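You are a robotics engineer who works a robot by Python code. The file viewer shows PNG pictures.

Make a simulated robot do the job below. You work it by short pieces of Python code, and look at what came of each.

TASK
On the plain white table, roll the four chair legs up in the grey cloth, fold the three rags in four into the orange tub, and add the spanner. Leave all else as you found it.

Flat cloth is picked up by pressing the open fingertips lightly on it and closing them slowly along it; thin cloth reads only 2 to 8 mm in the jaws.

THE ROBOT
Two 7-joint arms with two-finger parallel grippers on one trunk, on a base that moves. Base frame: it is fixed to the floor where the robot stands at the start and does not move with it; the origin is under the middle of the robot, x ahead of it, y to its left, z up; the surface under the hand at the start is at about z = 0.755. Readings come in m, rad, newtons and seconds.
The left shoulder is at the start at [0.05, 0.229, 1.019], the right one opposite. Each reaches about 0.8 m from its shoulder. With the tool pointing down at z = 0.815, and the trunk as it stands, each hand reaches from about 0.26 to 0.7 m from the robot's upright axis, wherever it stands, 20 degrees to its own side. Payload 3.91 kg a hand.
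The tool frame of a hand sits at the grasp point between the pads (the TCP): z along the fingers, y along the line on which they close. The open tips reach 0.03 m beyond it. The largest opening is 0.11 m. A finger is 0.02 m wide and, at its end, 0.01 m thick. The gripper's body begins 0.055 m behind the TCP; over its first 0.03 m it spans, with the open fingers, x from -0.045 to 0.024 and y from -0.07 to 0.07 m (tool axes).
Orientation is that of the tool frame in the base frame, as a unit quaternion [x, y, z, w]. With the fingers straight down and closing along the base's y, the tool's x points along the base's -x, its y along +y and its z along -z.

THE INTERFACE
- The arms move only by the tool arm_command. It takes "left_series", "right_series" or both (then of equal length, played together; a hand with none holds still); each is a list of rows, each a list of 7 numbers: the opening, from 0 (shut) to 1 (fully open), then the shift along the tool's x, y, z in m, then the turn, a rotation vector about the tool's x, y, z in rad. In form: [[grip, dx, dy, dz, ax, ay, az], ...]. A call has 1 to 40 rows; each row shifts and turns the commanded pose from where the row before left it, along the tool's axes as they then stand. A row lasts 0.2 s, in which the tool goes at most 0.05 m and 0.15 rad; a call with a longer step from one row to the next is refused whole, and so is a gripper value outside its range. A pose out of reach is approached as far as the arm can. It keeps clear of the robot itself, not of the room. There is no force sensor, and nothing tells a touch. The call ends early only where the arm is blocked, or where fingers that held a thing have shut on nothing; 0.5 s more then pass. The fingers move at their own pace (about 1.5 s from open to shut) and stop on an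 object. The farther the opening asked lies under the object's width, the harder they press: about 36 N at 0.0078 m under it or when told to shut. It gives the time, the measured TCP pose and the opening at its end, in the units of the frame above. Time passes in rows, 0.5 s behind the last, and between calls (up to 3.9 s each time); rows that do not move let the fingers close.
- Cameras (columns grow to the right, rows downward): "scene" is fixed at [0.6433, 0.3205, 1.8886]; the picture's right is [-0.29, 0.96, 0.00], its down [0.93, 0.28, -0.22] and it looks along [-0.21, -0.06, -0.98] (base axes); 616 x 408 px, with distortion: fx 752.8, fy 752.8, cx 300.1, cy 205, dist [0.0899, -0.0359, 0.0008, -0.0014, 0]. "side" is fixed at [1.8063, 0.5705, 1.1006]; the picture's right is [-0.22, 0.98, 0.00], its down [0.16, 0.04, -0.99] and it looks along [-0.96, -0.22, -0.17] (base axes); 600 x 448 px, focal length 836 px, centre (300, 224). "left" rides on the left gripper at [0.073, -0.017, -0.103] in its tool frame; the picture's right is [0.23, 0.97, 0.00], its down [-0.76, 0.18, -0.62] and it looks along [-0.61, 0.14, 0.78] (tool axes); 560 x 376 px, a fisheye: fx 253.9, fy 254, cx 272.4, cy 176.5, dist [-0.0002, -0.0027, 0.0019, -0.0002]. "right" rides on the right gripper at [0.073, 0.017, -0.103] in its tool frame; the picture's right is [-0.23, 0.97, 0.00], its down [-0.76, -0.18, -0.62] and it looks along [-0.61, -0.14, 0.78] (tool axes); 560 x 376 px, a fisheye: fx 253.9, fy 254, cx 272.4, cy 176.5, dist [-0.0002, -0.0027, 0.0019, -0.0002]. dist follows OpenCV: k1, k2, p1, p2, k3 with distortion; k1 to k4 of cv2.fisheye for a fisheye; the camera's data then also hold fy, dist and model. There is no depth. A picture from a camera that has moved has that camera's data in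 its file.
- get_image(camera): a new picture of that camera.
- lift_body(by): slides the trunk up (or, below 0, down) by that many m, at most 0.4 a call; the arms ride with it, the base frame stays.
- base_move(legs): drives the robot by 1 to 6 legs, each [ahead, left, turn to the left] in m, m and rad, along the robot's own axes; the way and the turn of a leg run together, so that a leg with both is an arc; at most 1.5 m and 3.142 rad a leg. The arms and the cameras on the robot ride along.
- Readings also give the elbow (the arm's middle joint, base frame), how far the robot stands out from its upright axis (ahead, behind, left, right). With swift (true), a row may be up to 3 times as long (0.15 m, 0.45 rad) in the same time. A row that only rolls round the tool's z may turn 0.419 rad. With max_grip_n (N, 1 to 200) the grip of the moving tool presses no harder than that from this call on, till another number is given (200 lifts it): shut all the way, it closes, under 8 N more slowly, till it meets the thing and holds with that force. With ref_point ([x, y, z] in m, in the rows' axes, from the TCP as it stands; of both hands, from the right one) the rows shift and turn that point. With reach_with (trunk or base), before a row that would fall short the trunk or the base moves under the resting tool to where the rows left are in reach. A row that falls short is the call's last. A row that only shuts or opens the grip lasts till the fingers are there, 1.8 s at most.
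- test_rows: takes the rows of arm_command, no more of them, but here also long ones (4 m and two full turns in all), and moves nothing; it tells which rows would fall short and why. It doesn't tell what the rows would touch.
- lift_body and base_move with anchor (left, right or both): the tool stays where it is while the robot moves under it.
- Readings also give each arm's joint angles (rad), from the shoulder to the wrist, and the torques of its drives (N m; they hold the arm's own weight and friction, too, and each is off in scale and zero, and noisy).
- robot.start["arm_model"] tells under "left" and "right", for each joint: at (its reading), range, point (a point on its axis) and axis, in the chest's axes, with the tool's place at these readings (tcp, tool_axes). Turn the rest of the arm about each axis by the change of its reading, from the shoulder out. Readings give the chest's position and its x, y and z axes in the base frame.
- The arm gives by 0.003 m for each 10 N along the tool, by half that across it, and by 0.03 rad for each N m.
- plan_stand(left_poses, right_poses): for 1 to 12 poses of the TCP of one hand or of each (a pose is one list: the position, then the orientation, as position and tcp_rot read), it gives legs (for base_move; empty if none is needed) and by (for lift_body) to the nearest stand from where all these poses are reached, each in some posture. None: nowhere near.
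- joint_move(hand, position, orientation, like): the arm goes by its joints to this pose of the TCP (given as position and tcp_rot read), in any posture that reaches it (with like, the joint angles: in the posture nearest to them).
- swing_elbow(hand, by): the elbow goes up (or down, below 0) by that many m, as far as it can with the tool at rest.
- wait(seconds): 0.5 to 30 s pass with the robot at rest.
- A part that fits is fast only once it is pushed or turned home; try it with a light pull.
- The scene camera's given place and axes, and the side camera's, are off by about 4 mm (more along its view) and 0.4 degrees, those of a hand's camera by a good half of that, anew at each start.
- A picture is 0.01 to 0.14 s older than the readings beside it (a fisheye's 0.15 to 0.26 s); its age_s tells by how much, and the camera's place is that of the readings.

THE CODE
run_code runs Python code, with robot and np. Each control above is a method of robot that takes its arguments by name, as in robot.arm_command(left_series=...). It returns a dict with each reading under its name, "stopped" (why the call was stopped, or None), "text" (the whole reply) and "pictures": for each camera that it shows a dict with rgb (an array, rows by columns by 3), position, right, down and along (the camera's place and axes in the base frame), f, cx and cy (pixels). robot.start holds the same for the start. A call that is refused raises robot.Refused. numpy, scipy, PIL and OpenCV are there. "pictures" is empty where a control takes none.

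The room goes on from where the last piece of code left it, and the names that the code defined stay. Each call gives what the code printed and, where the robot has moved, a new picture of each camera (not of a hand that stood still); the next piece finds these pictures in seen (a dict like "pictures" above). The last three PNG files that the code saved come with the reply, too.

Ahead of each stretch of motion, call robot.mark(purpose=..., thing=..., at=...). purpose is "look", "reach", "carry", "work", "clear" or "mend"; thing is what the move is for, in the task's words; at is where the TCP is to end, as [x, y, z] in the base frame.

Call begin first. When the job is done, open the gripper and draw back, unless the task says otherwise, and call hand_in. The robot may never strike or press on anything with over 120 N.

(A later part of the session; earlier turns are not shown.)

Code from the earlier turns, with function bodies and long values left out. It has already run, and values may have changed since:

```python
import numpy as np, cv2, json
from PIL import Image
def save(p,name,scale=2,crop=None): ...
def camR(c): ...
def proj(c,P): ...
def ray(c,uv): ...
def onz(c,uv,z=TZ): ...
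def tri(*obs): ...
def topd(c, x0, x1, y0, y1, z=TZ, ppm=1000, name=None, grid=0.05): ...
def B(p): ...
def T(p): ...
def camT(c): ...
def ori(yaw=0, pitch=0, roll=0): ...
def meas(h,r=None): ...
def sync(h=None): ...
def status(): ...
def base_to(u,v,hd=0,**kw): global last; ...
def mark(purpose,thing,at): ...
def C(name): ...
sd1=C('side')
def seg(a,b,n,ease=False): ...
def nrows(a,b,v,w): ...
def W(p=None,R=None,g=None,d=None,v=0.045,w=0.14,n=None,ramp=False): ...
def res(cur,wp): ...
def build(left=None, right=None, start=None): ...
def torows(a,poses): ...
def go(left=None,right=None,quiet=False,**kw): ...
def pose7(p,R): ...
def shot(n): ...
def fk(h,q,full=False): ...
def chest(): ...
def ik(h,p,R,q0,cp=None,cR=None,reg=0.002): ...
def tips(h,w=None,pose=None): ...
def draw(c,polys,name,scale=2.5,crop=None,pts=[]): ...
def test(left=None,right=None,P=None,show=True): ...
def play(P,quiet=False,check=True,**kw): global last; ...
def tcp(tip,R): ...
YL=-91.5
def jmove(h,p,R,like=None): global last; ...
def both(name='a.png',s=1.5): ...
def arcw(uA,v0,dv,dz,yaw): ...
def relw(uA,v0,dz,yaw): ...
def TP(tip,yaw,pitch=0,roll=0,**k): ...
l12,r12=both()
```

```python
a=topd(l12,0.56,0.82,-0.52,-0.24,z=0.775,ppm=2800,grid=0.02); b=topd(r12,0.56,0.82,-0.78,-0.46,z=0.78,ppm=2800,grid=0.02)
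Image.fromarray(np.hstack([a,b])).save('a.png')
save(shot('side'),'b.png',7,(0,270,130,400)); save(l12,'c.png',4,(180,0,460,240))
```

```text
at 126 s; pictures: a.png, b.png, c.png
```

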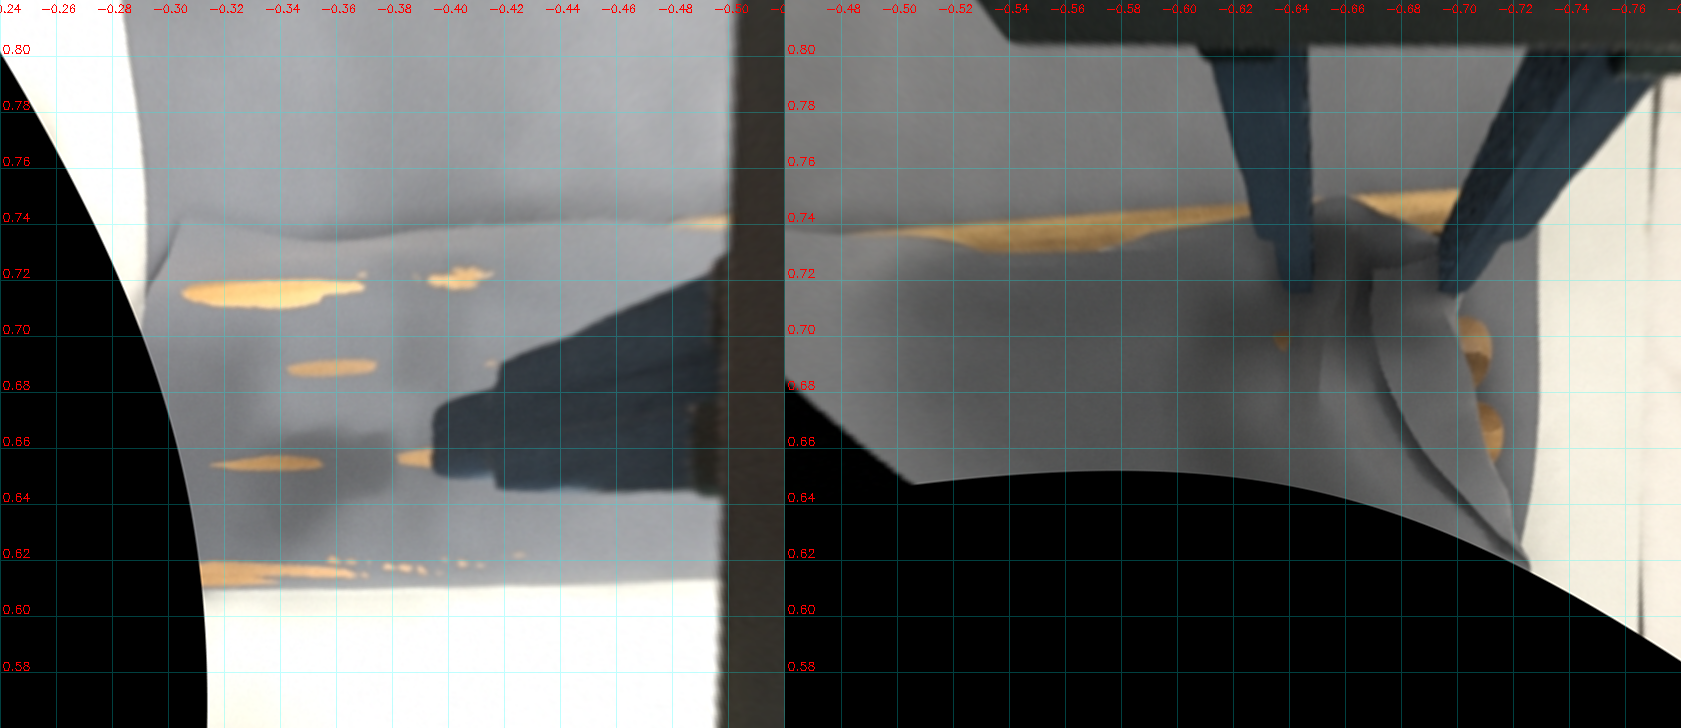

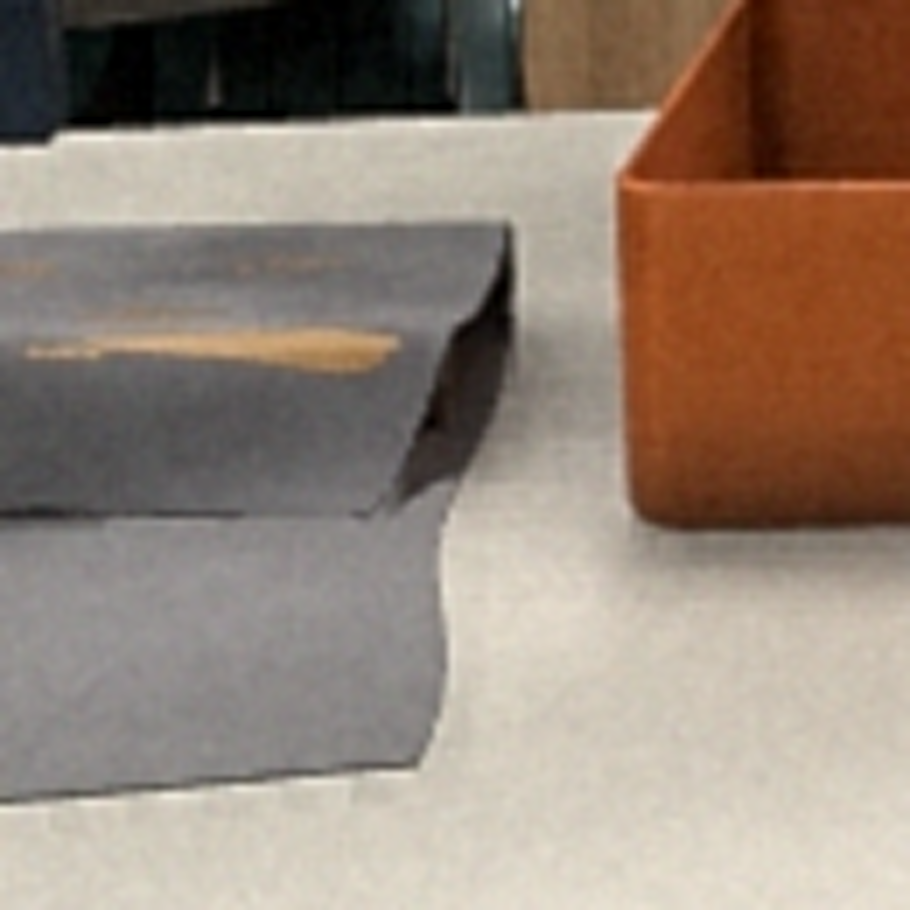

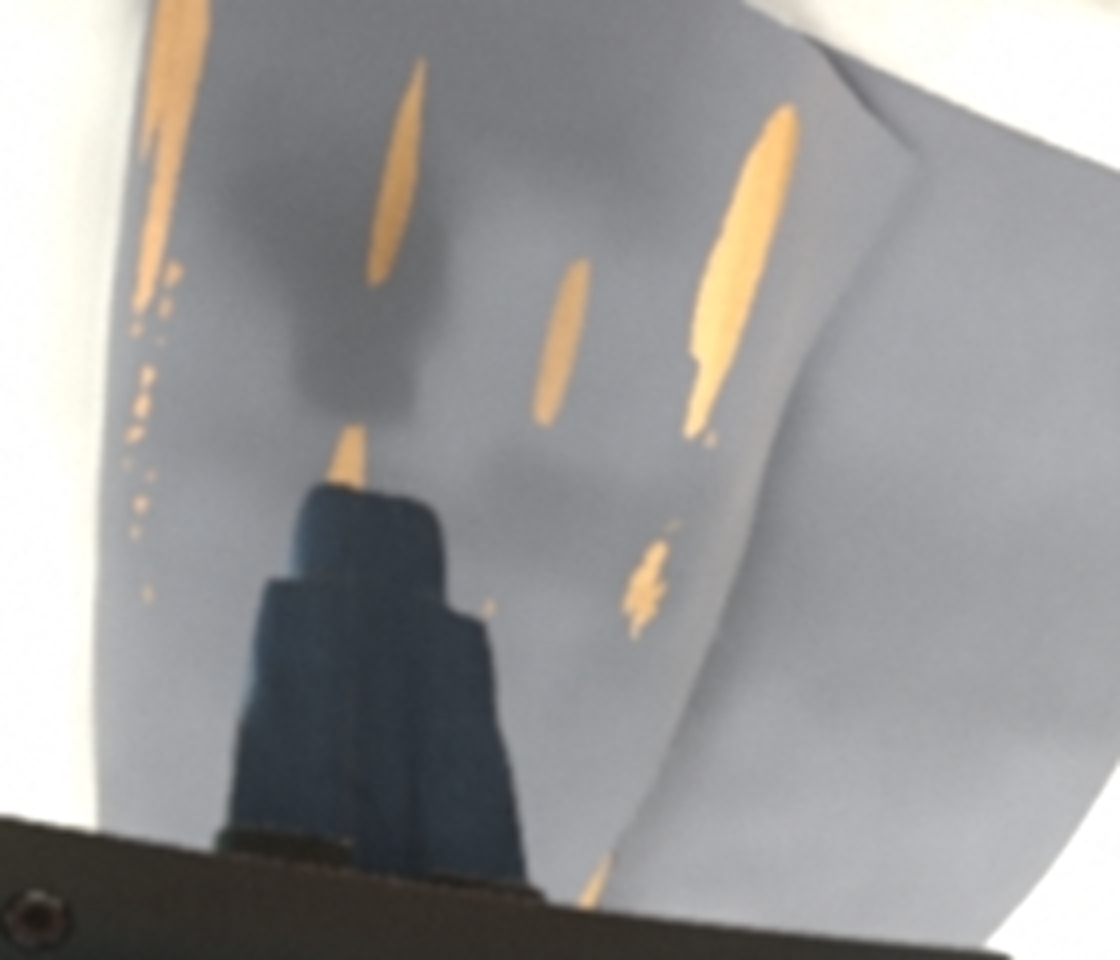

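```python
a=topd(l12,0.56,0.98,-0.56,-0.22,z=0.756,ppm=2200,grid=0.02); b=topd(r12,0.56,0.98,-0.80,-0.22,z=0.756,ppm=2200,grid=0.02)
Image.fromarray(np.hstack([a,b])).save('a.png')
sd=shot('side'); print(onz(sd,(59.5,379),0.756),onz(sd,(0,384.5),0.756),onz(sd1,(56,383.5),0.756),onz(sd1,(0,387),0.756))
```

```text
[ 0.90611521 -0.29259136  0.756     ] [ 0.91236187 -0.35864523  0.756     ] [ 0.92088429 -0.29516237  0.756     ] [ 0.92083121 -0.35731655  0.756     ]
at 126 s; pictures: none, as the robot has not moved
```

View /workdir/runs/start0/a.png

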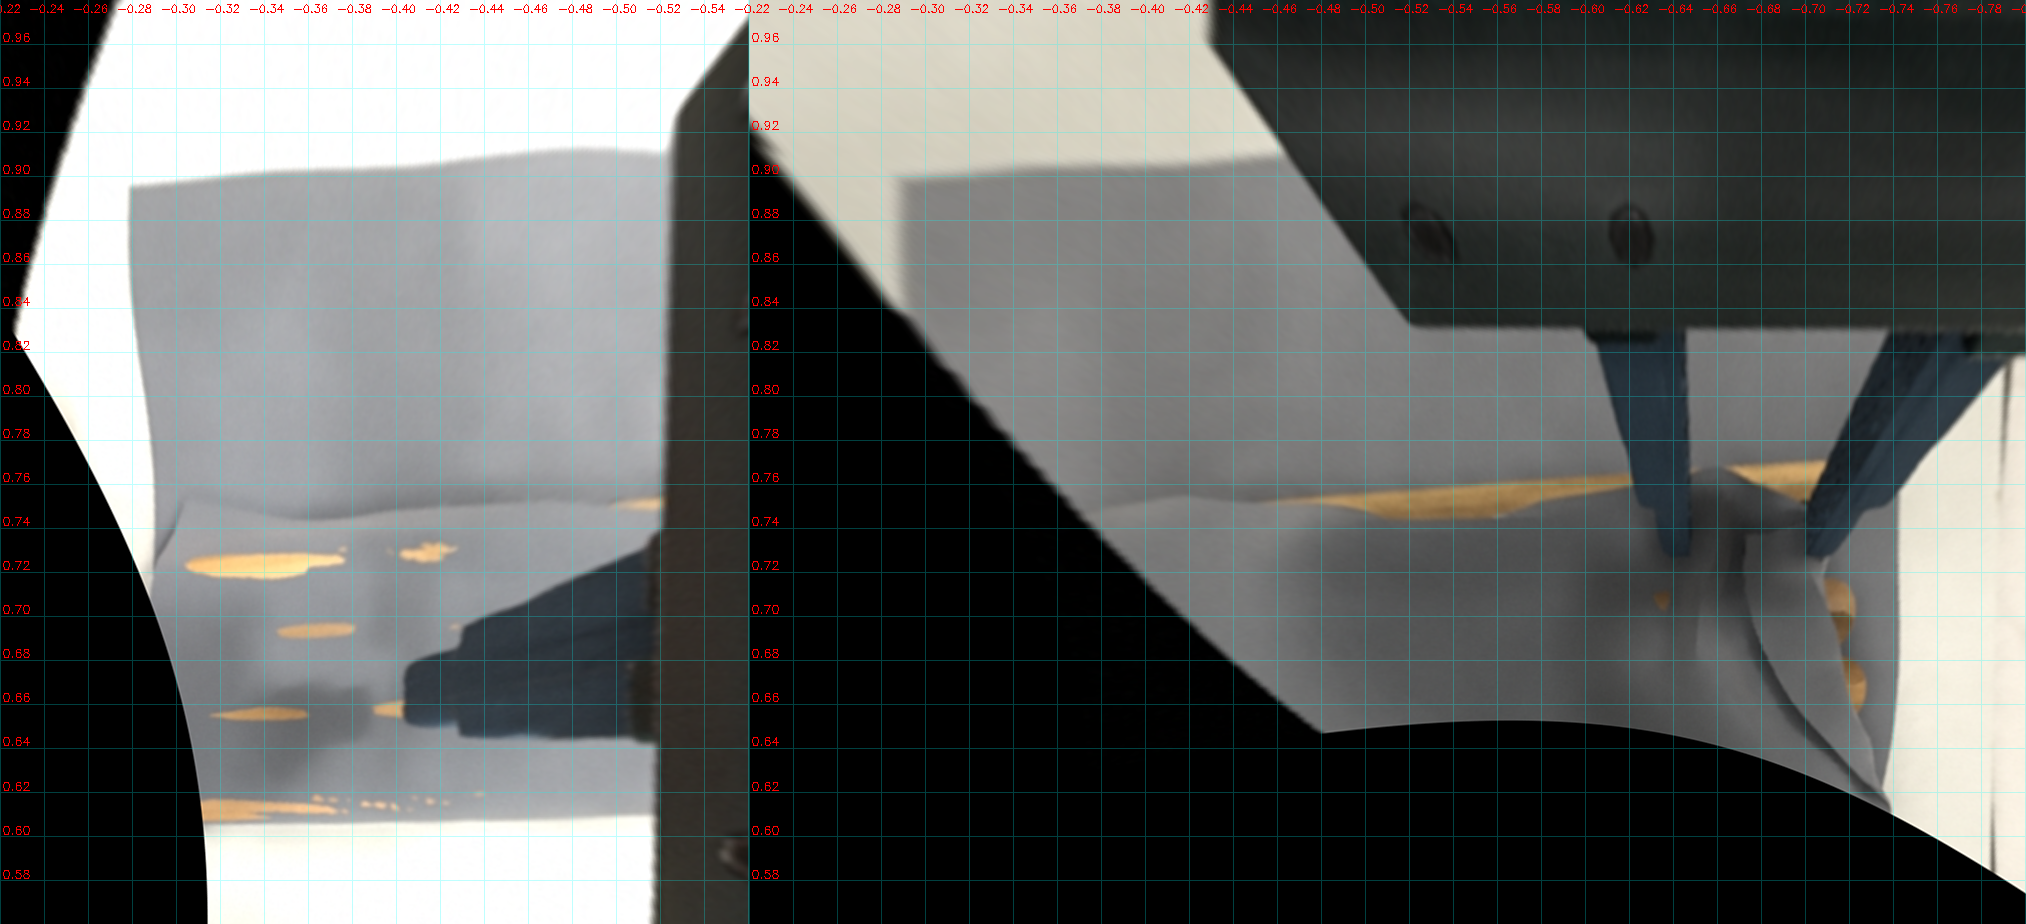

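```python
mark('work','grey cloth',[0.721,-0.765,0.818])
go(right=[W(d=[0,-0.008,0.002],n=1),W(d=[-0.004,-0.09,0],v=0.018)],quiet=True)
mark('reach','grey cloth',[0.645,-0.615,0.815])
go(right=[TP([0.705,-0.76,0.81],0,g=0.0,v=0.02),TP([0.655,-0.64,0.82],0,v=0.035),TP([0.642,-0.615,0.80],0,v=0.02)],
   left=[W(n=1),W([0.645,-0.395,0.84],n=1),TP([0.634,-0.40,0.802],-90,v=0.02)])
l12,r12=both()
```

```text
t 129.9 stopped None robotT [ 0.172 -0.519] hd -0.4 chest z 1.016 out [0.51, 0.3, 0.44, 0.42]
left [ 0.6327 -0.4005  0.8326] cmd-meas [ 1.3  0.5 -0.6] rot err 0.005 w 0.0 z [ 0.  0. -1.] y [ 1. -0.  0.] q [ 1.81  0.56 -1.86  1.74  1.74 -1.39 -0.44] elb [ 0.49 -0.14  1.07]
right [ 0.6414 -0.6144  0.8301] cmd-meas [ 0.6 -0.6 -0.1] rot err 0.000 w 0.0 z [ 0.  0. -1.] y [-0.  1.  0.] q [ 1.73  0.49 -1.77  1.67 -1.44  1.44 -1.99] elb [ 0.5  -0.88  1.06]
at 130 s; pictures: scene, right, left, side, a.png
```

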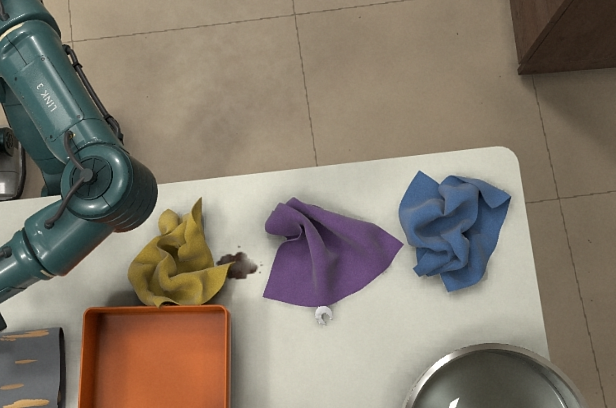

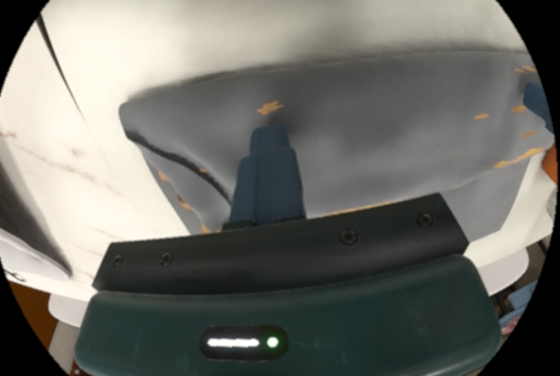

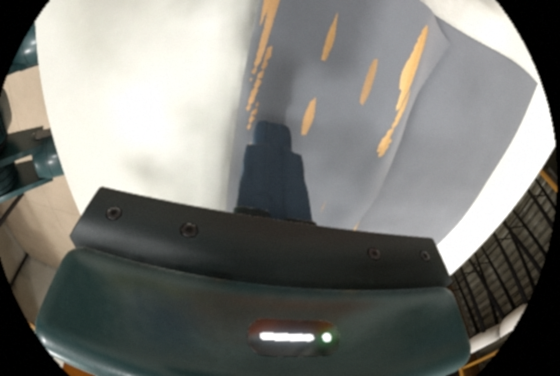

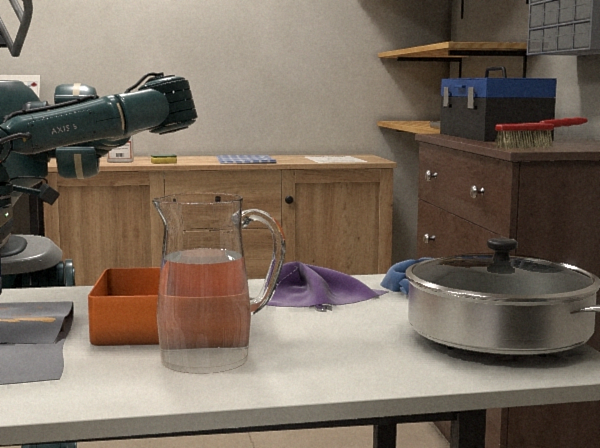

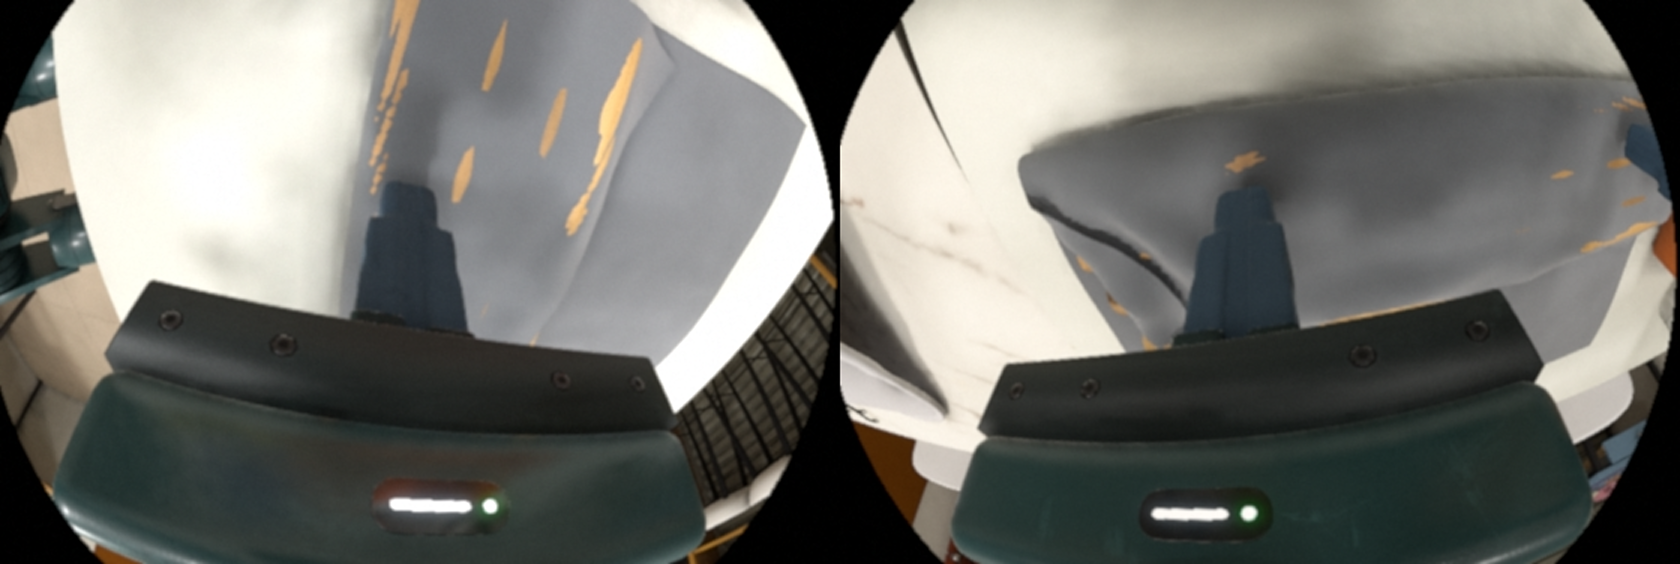

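```python
mark('work','grey cloth',[0.684,-0.40,0.816])
go(left=[TP([0.634,-0.40,0.7862],-90,v=0.007),W(n=1)],right=[TP([0.642,-0.615,0.7843],0,v=0.007),W(n=1)])
go(left=[W(d=[0.05,0,0],v=0.008)],right=[W(d=[0.05,0,0],v=0.008)])
l12,r12=both(); save(shot('side'),'b.png',7,(0,270,130,400))
```

```text
t 130.9 stopped None robotT [ 0.171 -0.519] hd -0.4 chest z 1.0161 out [0.51, 0.3, 0.44, 0.42]
left [ 0.6328 -0.4001  0.8179] cmd-meas [ 1.2  0.1 -1.7] rot err 0.005 w 0.0 z [ 0.  0. -1.] y [ 1. -0.  0.] q [ 1.78  0.56 -1.87  1.74  1.71 -1.36 -0.43] elb [ 0.49 -0.14  1.07]
right [ 0.6413 -0.6145  0.8166] cmd-meas [ 0.7 -0.5 -2.3] rot err 0.003 w 0.0 z [ 0.  0. -1.] y [0. 1. 0.] q [ 1.7   0.49 -1.78  1.67 -1.46  1.42 -1.99] elb [ 0.5  -0.88  1.05]
t 132.6 stopped None robotT [ 0.172 -0.519] hd -0.4 chest z 1.0167 out [0.56, 0.3, 0.42, 0.4]
left [ 0.6833 -0.3998  0.8184] cmd-meas [ 0.7 -0.2 -2.2] rot err 0.006 w 0.0 z [ 0.  0. -1.] y [ 1. -0.  0.] q [ 1.74  0.48 -1.84  1.51  1.73 -1.39 -0.58] elb [ 0.5  -0.16  1.06]
right [ 0.6914 -0.6142  0.8166] cmd-meas [ 0.6 -0.8 -2.3] rot err 0.002 w 0.0 z [ 0.  0. -1.] y [-0.  1.  0.] q [ 1.69  0.41 -1.78  1.43 -1.44  1.42 -2.14] elb [ 0.51 -0.85  1.05]
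at 133 s; pictures: scene, right, left, side, a.png, b.png
```

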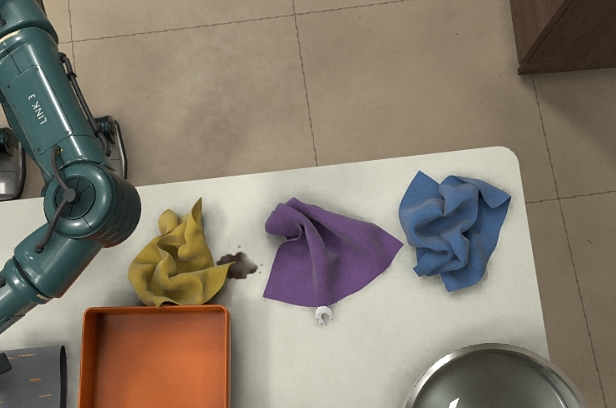

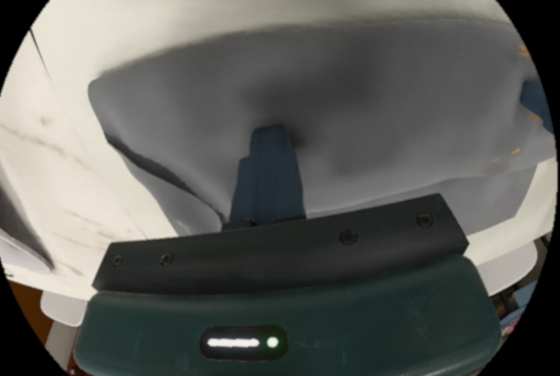

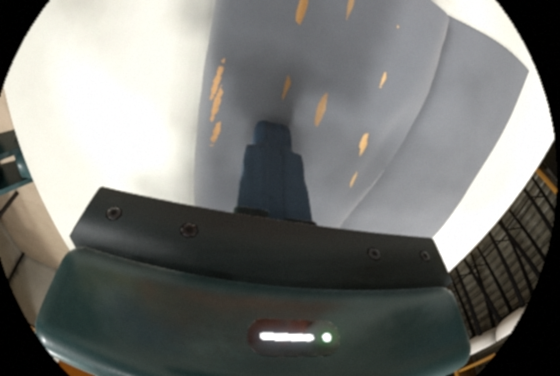

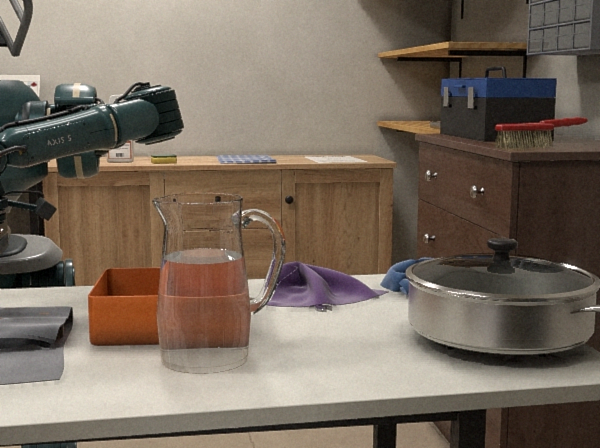

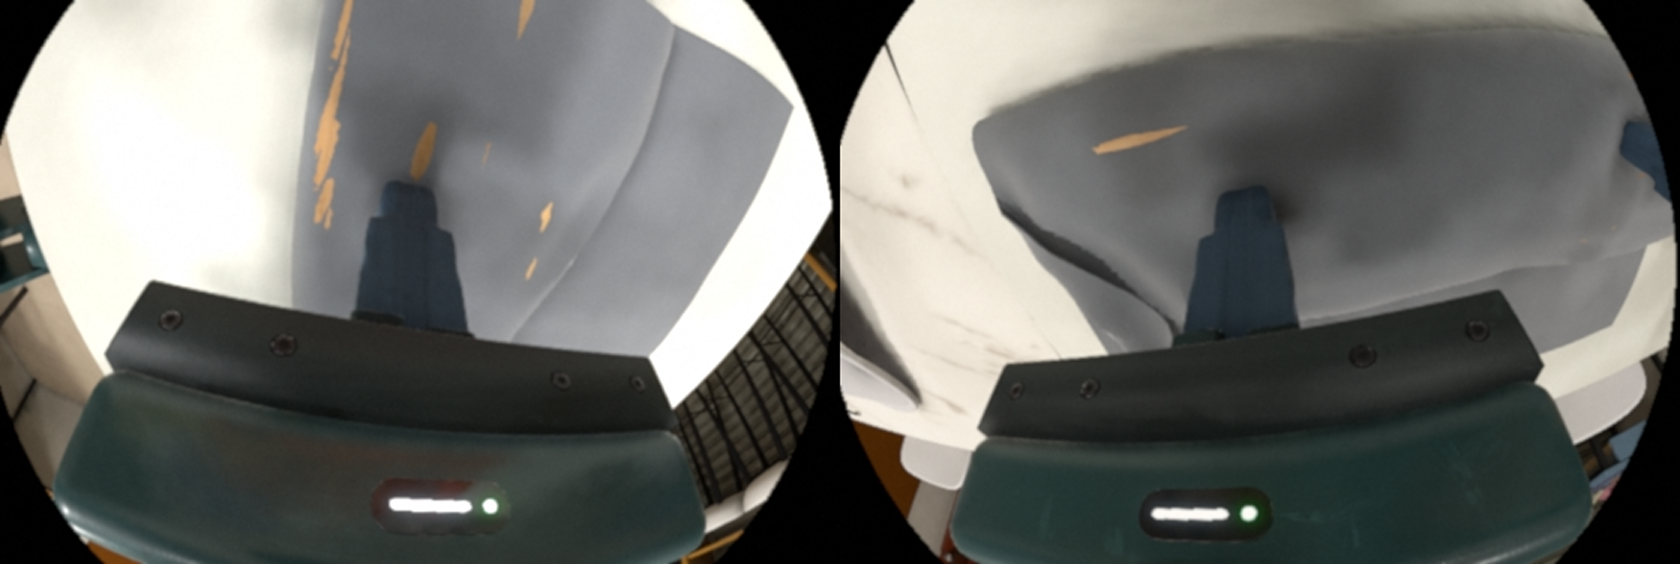

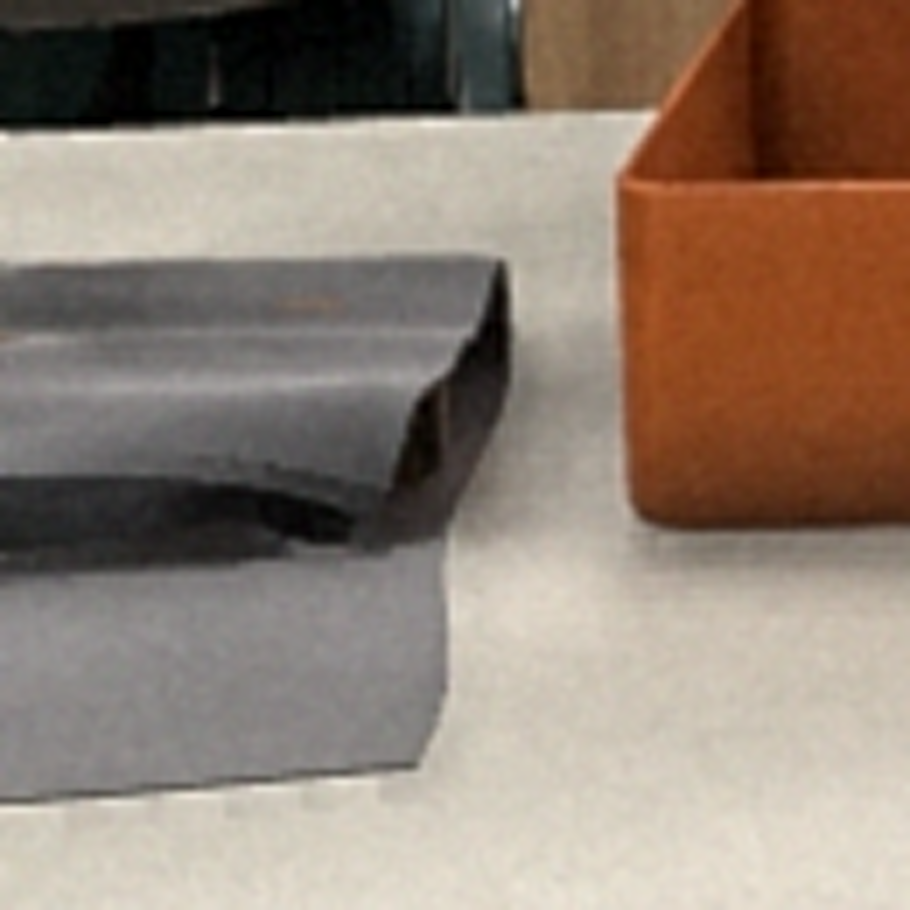

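```python
a=topd(l12,0.60,0.92,-0.52,-0.24,z=0.775,ppm=2800,grid=0.02); b=topd(r12,0.60,0.92,-0.78,-0.36,z=0.775,ppm=2800,grid=0.02)
im=np.hstack([a,b]); Image.fromarray(im).save('a.png')
def enh(c):
    d=dict(c); lab=cv2.cvtColor(np.ascontiguousarray(c['rgb']),cv2.COLOR_RGB2LAB); lab[...,0]=cv2.createCLAHE(3.0,(4,4)).apply(lab[...,0]); d['rgb']=cv2.cvtColor(lab,cv2.COLOR_LAB2RGB); return d
def avg(n,k=4):
    cs=[shot(n) for _ in range(k)]; d=dict(cs[-1]); d['rgb']=np.mean([c['rgb'] for c in cs],0).round().astype(np.uint8); return d
sd=avg('side'); save(enh(sd),'b.png',9,(0,290,110,390))
```

```text
at 133 s; pictures: a.png, b.png
```

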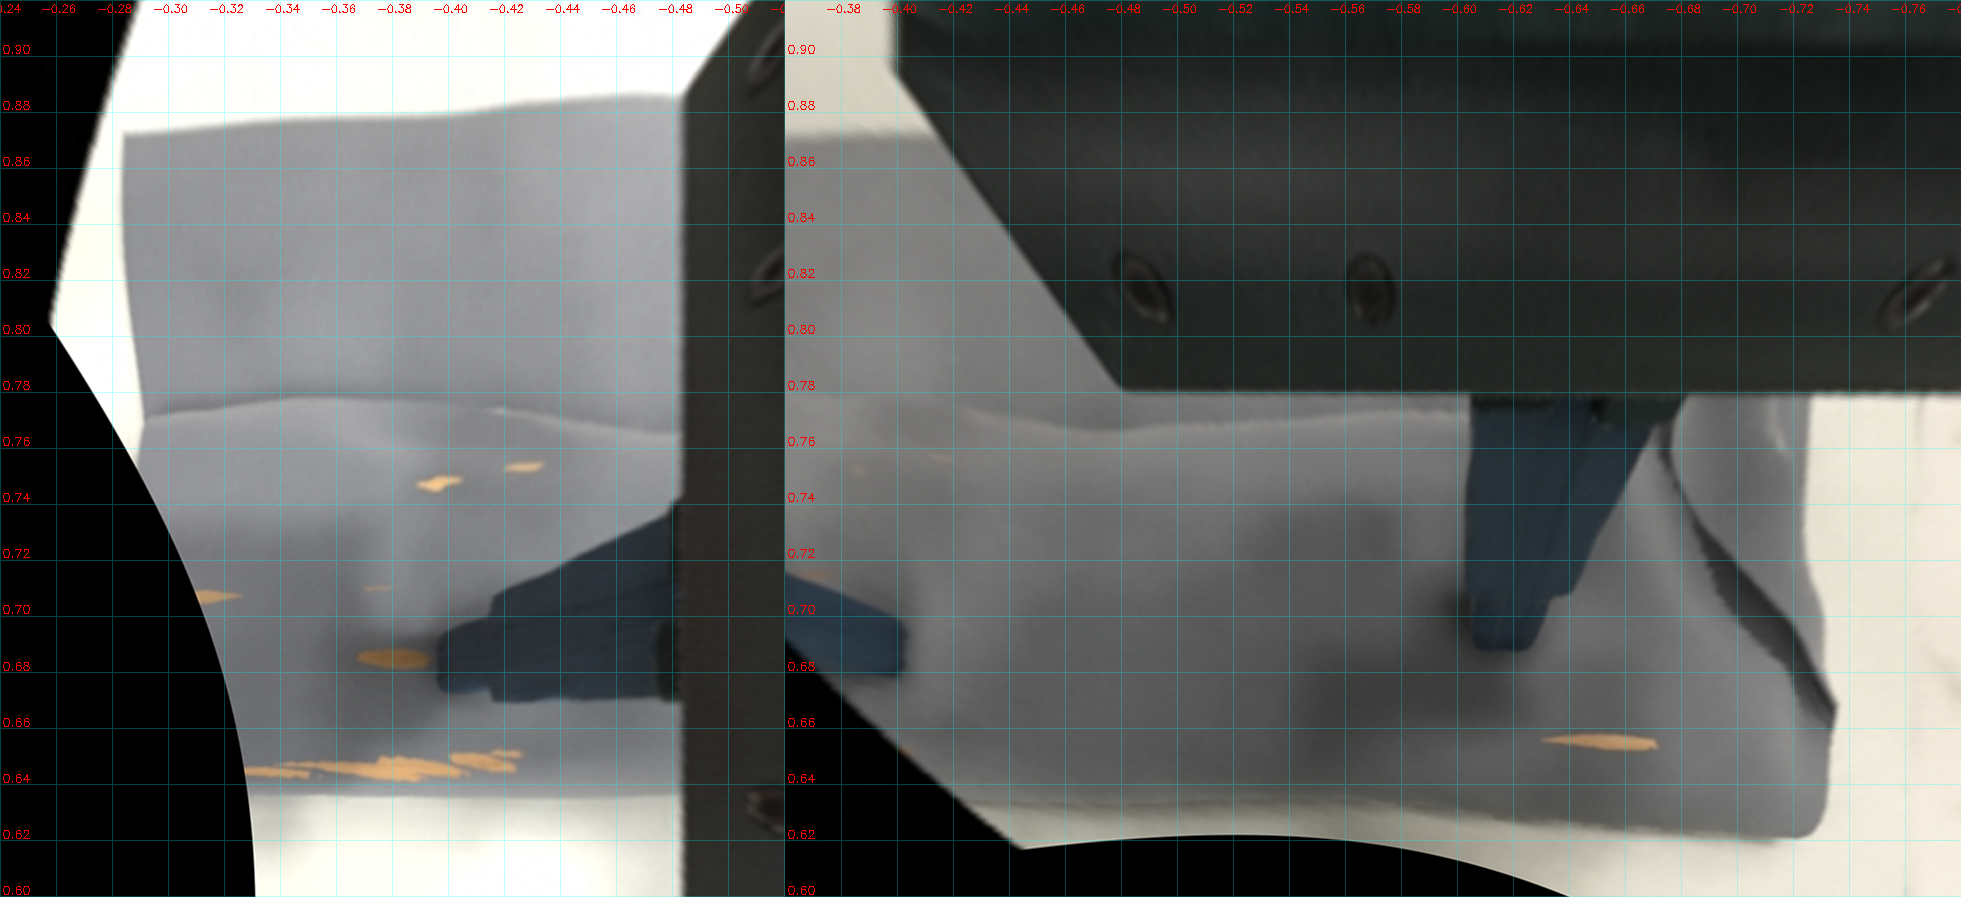

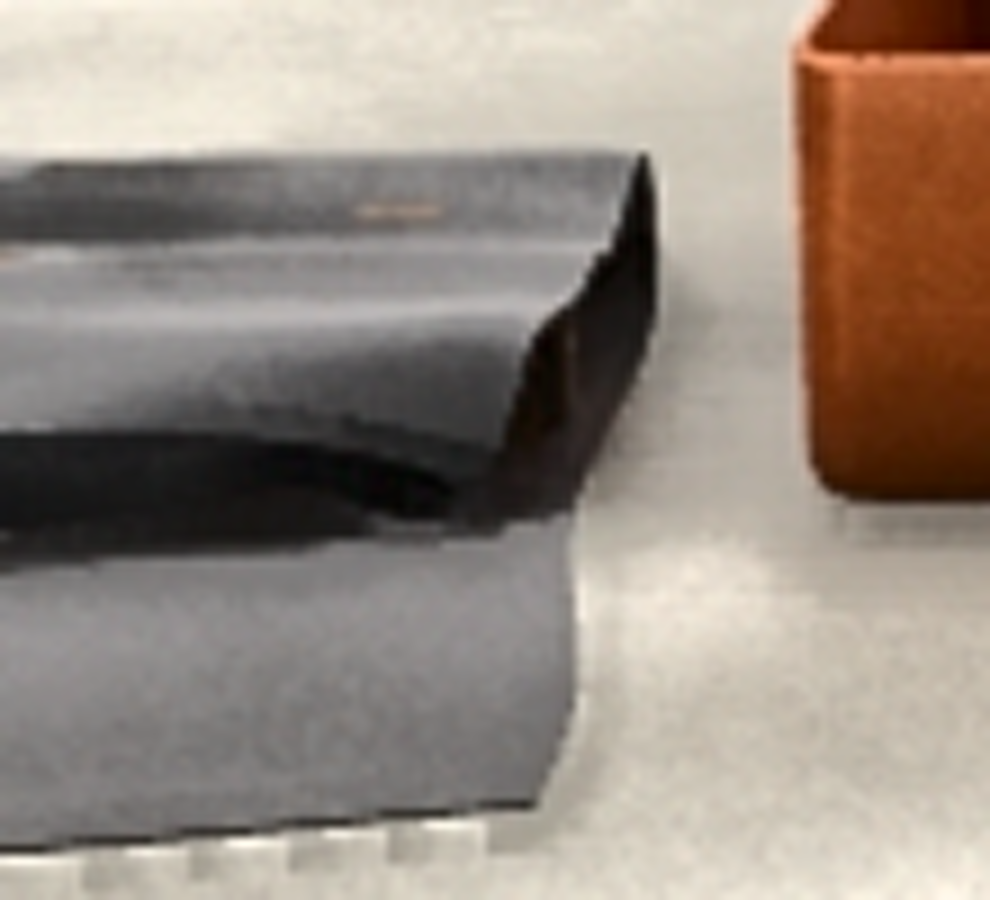

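```python
mark('work','grey cloth',[0.80,-0.40,0.816])
go(left=[W(d=[0.116,0,0],v=0.012)],right=[W(d=[0.116,0,0],v=0.012)])
l12,r12=both(); save(shot('side'),'b.png',7,(0,270,130,400))
a=topd(l12,0.66,0.96,-0.52,-0.24,z=0.775,ppm=2800,grid=0.02); b=topd(r12,0.66,0.96,-0.78,-0.36,z=0.775,ppm=2800,grid=0.02)
Image.fromarray(np.hstack([a,b])).save('c.png')
```

```text
t 135.4 stopped None robotT [ 0.172 -0.519] hd -0.4 chest z 1.0153 out [0.68, 0.3, 0.32, 0.3]
left [ 0.7987 -0.4001  0.8195] cmd-meas [ 1.3  0.1 -3.3] rot err 0.006 w 0.0 z [ 0.01  0.   -1.  ] y [ 1.   -0.    0.01] q [ 1.64  0.16 -1.8   0.72  1.77 -1.48 -1.02] elb [ 0.53 -0.26  1.03]
right [ 0.8069 -0.6144  0.8169] cmd-meas [ 1.1 -0.6 -2.6] rot err 0.005 w 0.0 z [-0. -0. -1.] y [ 0.  1. -0.] q [ 1.6   0.02 -1.74  0.51 -1.41  1.52 -2.66] elb [ 0.53 -0.74  1.02]
at 135 s; pictures: scene, right, left, side, a.png, b.png, c.png
```

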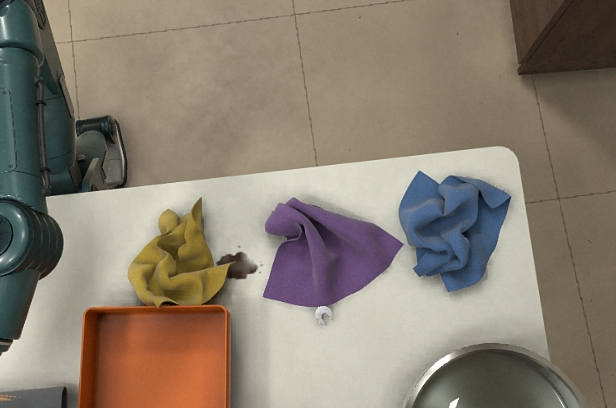

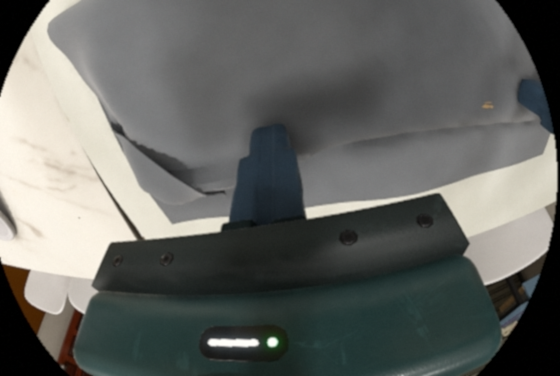

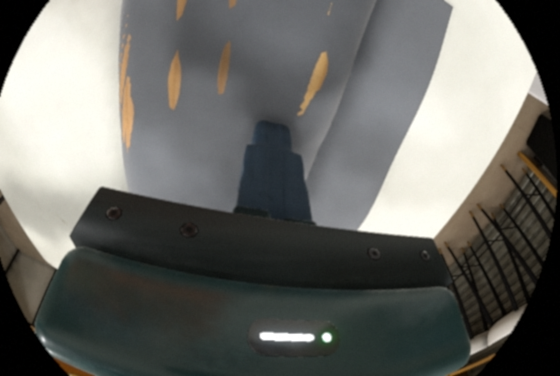

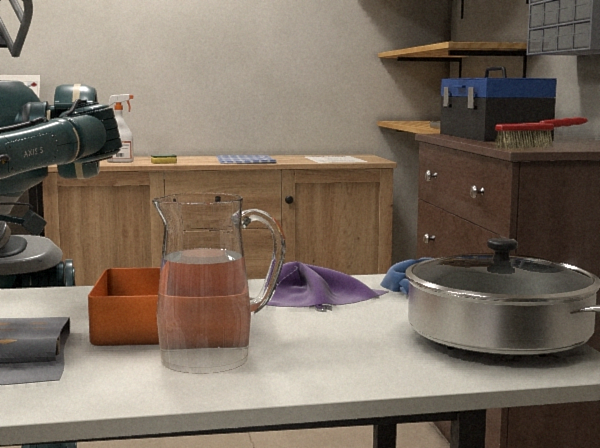

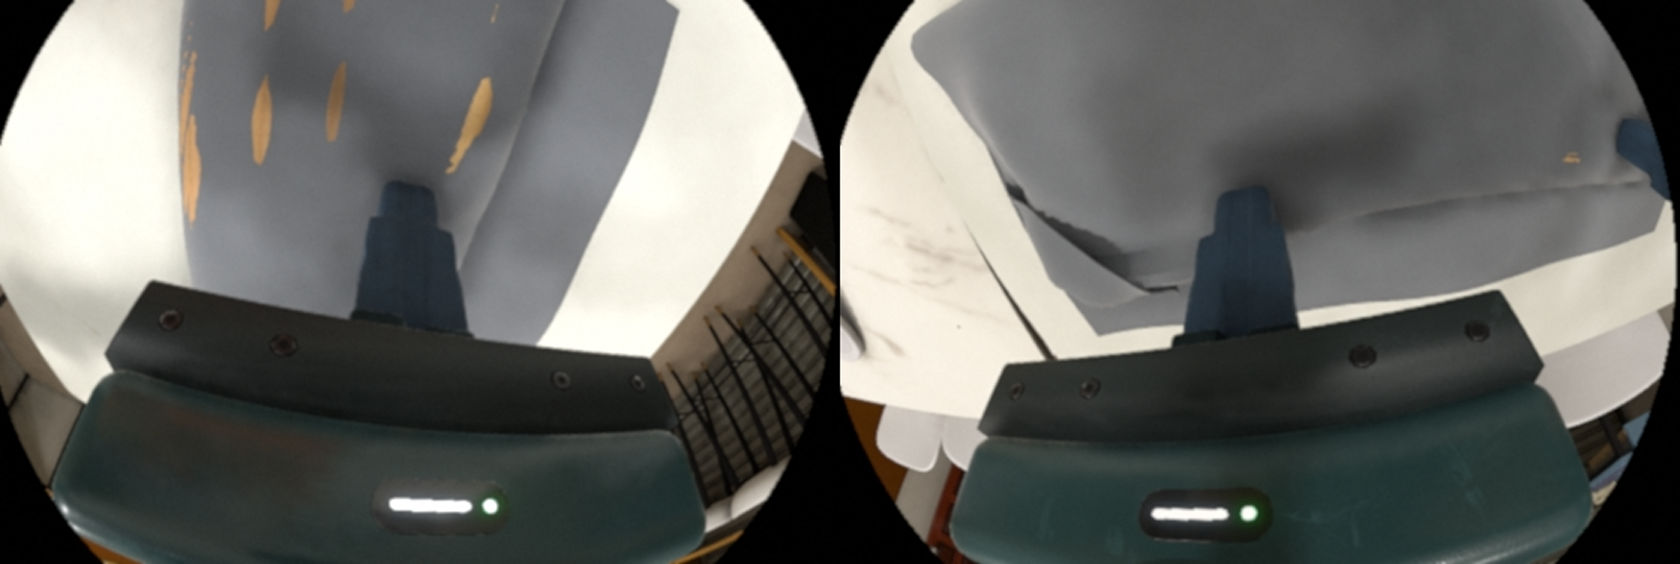

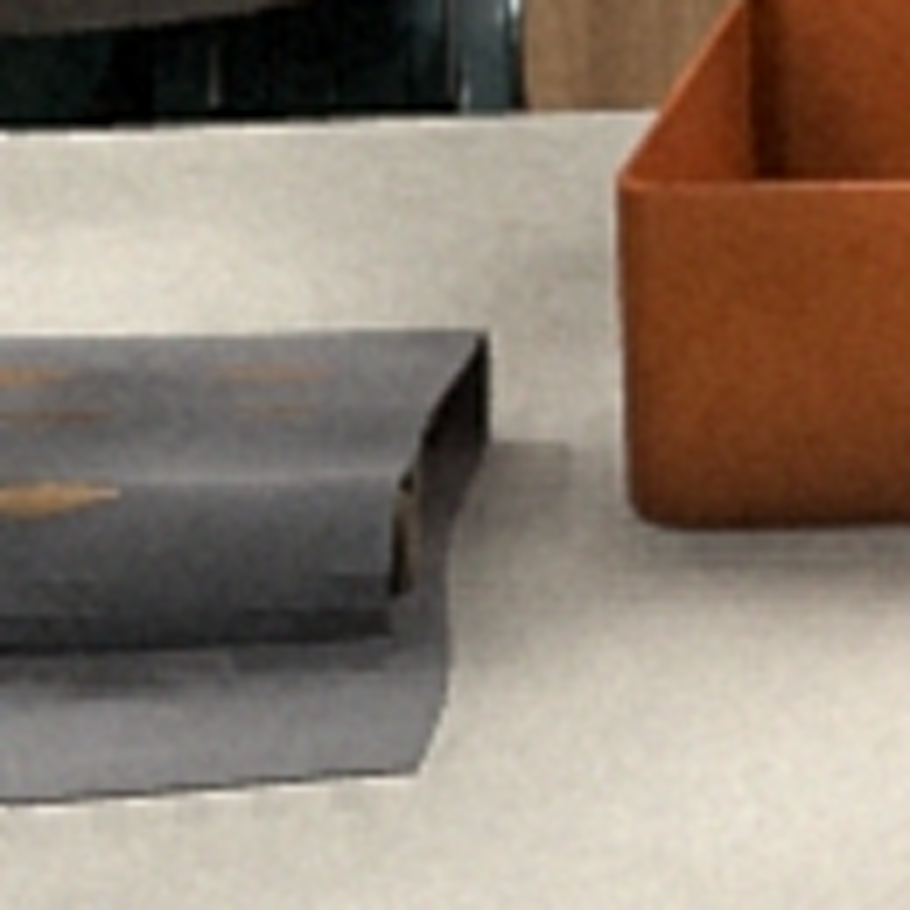

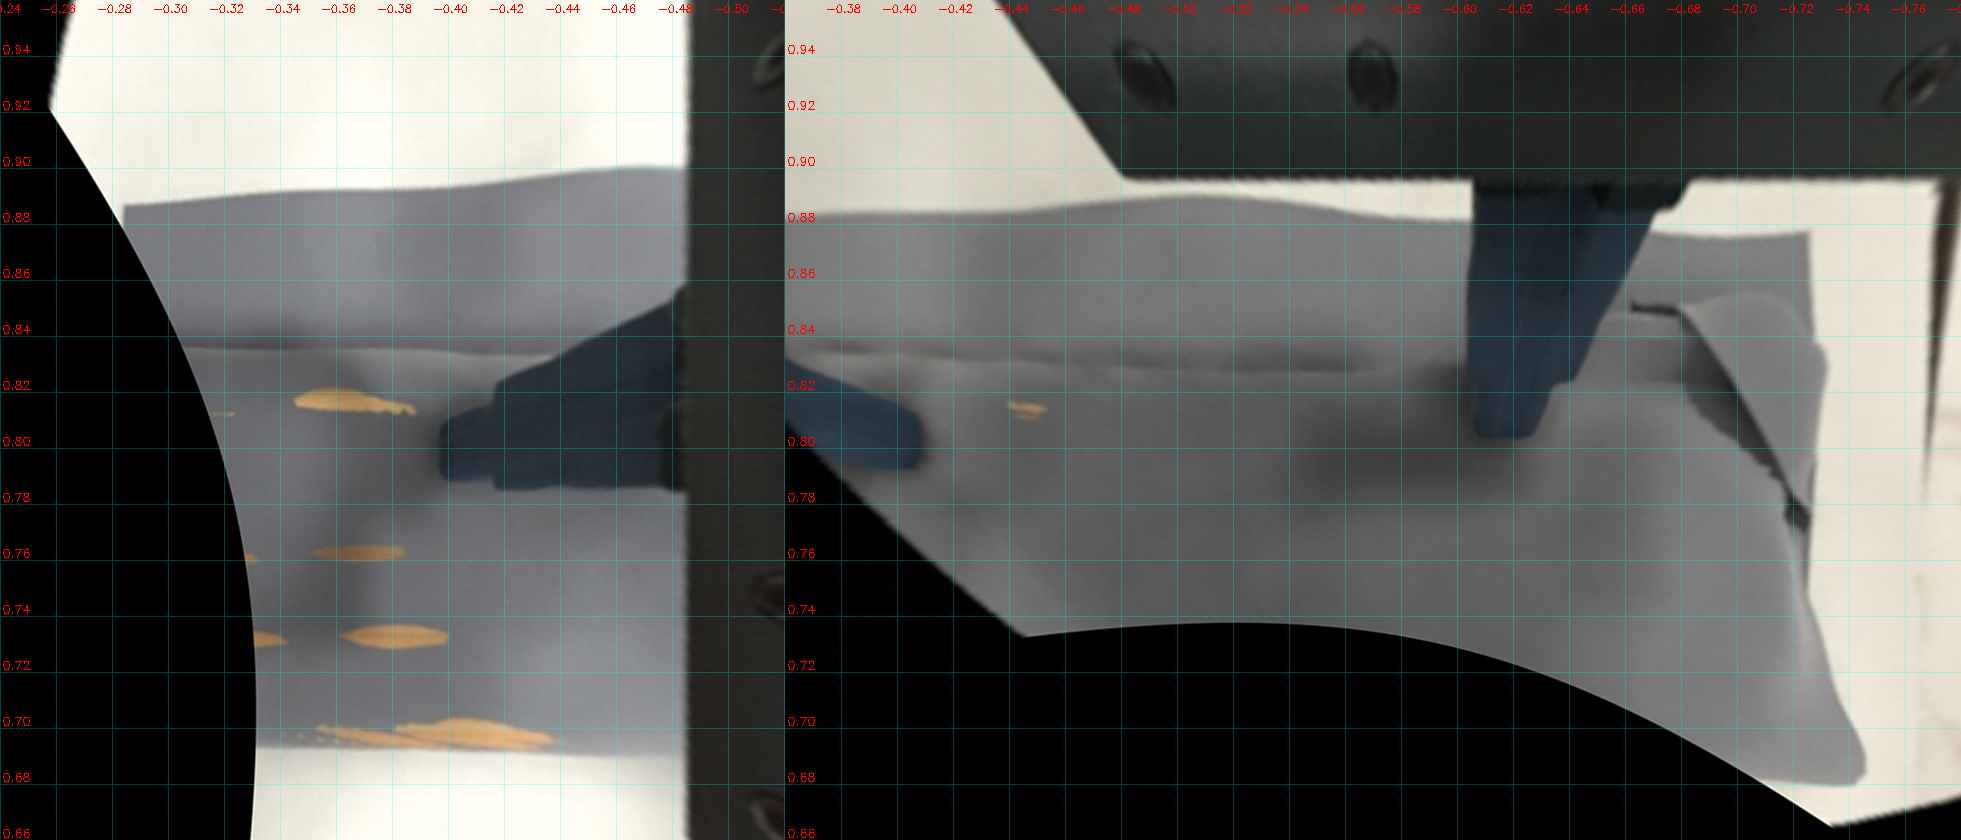

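```python
r=avg('right'); save(enh(r),'a.png',5,(80,70,400,250))
```

```text
at 135 s; pictures: a.png
```

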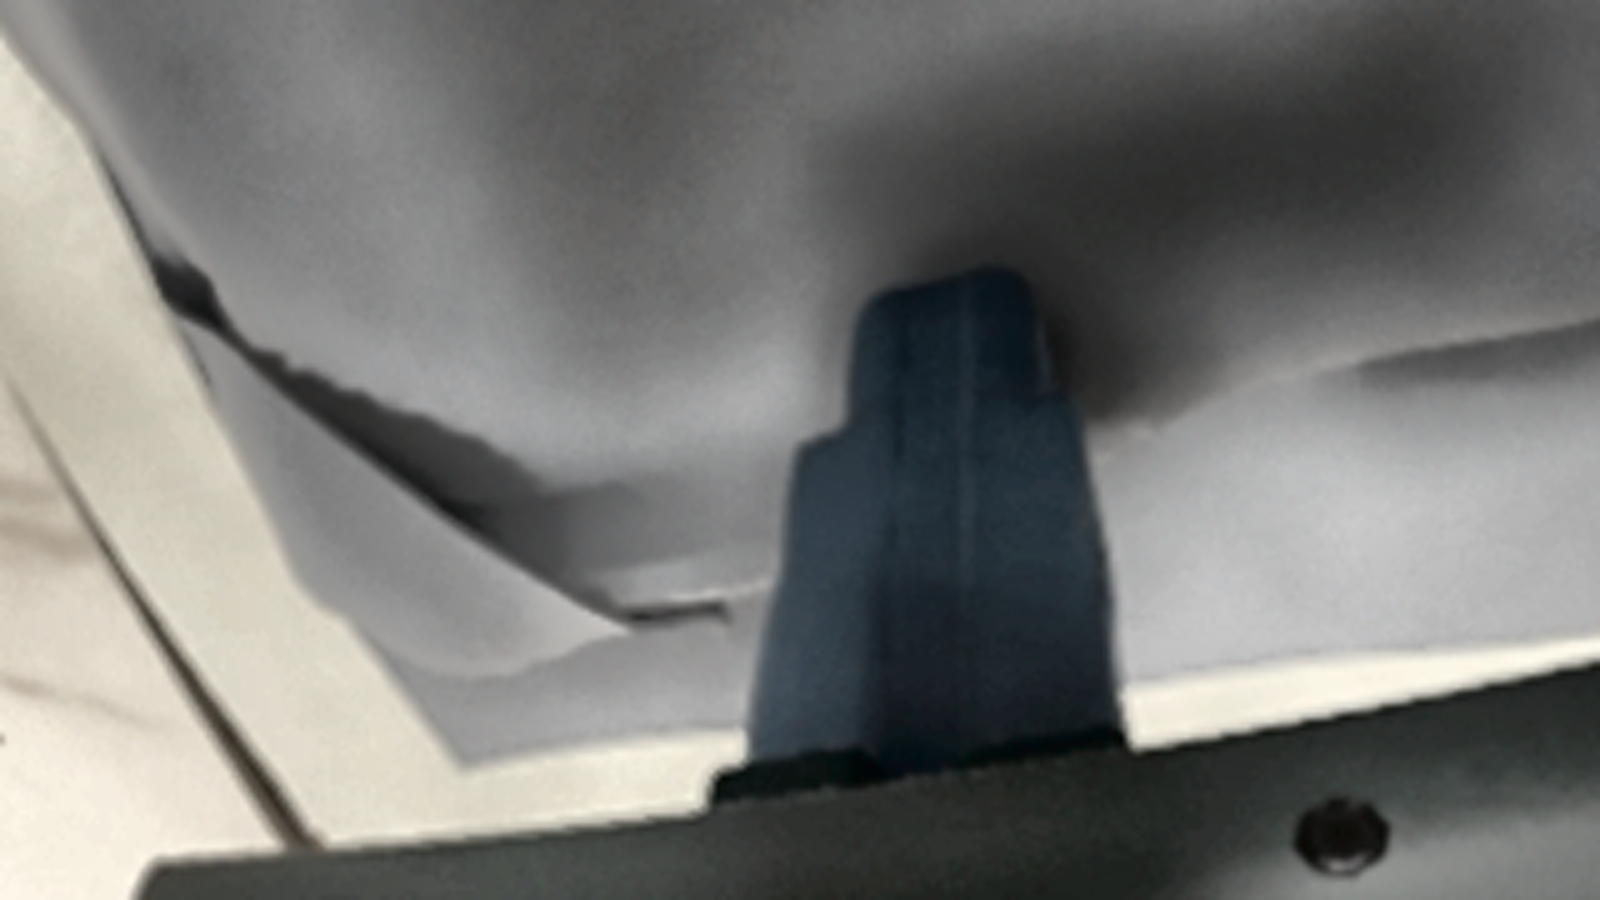

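```python
mark('reach','grey cloth',[0.865,-0.665,0.84])
go(left=[W(d=[0,0,0.008],n=1),TP([0.76,-0.40,0.812],-90,v=0.025),TP([0.69,-0.40,0.812],-90,v=0.035)],
   right=[W(d=[0,0,0.008],n=1),TP([0.805,-0.64,0.812],0,4,g=0.42,v=0.025),TP([0.815,-0.668,0.812],0,8,v=0.035)],quiet=True)
base_to(0.232,-0.519); status()
r12=avg('right'); save(enh(r12),'a.png',4,(80,0,400,250))
topd(enh(r12),0.76,0.96,-0.78,-0.50,z=0.76,ppm=4000,grid=0.02,name='b.png')
```

```text
t 139.2 stopped stopped in leg 1: the robot was blocked (the scanner: something stands in the base's way); the commanded pose is now the measured one robotT [ 0.182 -0.519] hd -0.1 chest z 1.0163 out [0.67, 0.3, 0.42, 0.36]
left [ 0.6972 -0.3993  0.8424] cmd-meas [0. 0. 0.] rot err 0.000 w 0.0 z [ 0.  0. -1.] y [ 1. -0.  0.] q [ 1.78  0.47 -1.84  1.48  1.78 -1.43 -0.61] elb [ 0.51 -0.17  1.07]
right [ 0.8194 -0.6663  0.8427] cmd-meas [0. 0. 0.] rot err 0.000 w 0.0466 z [ 0.14 -0.   -0.99] y [-0.  1. -0.] q [ 1.68  0.29 -1.76  0.9  -1.48  1.4  -2.54] elb [ 0.53 -0.82  1.04]
at 139 s; pictures: scene, right, left, side, a.png, b.png
```

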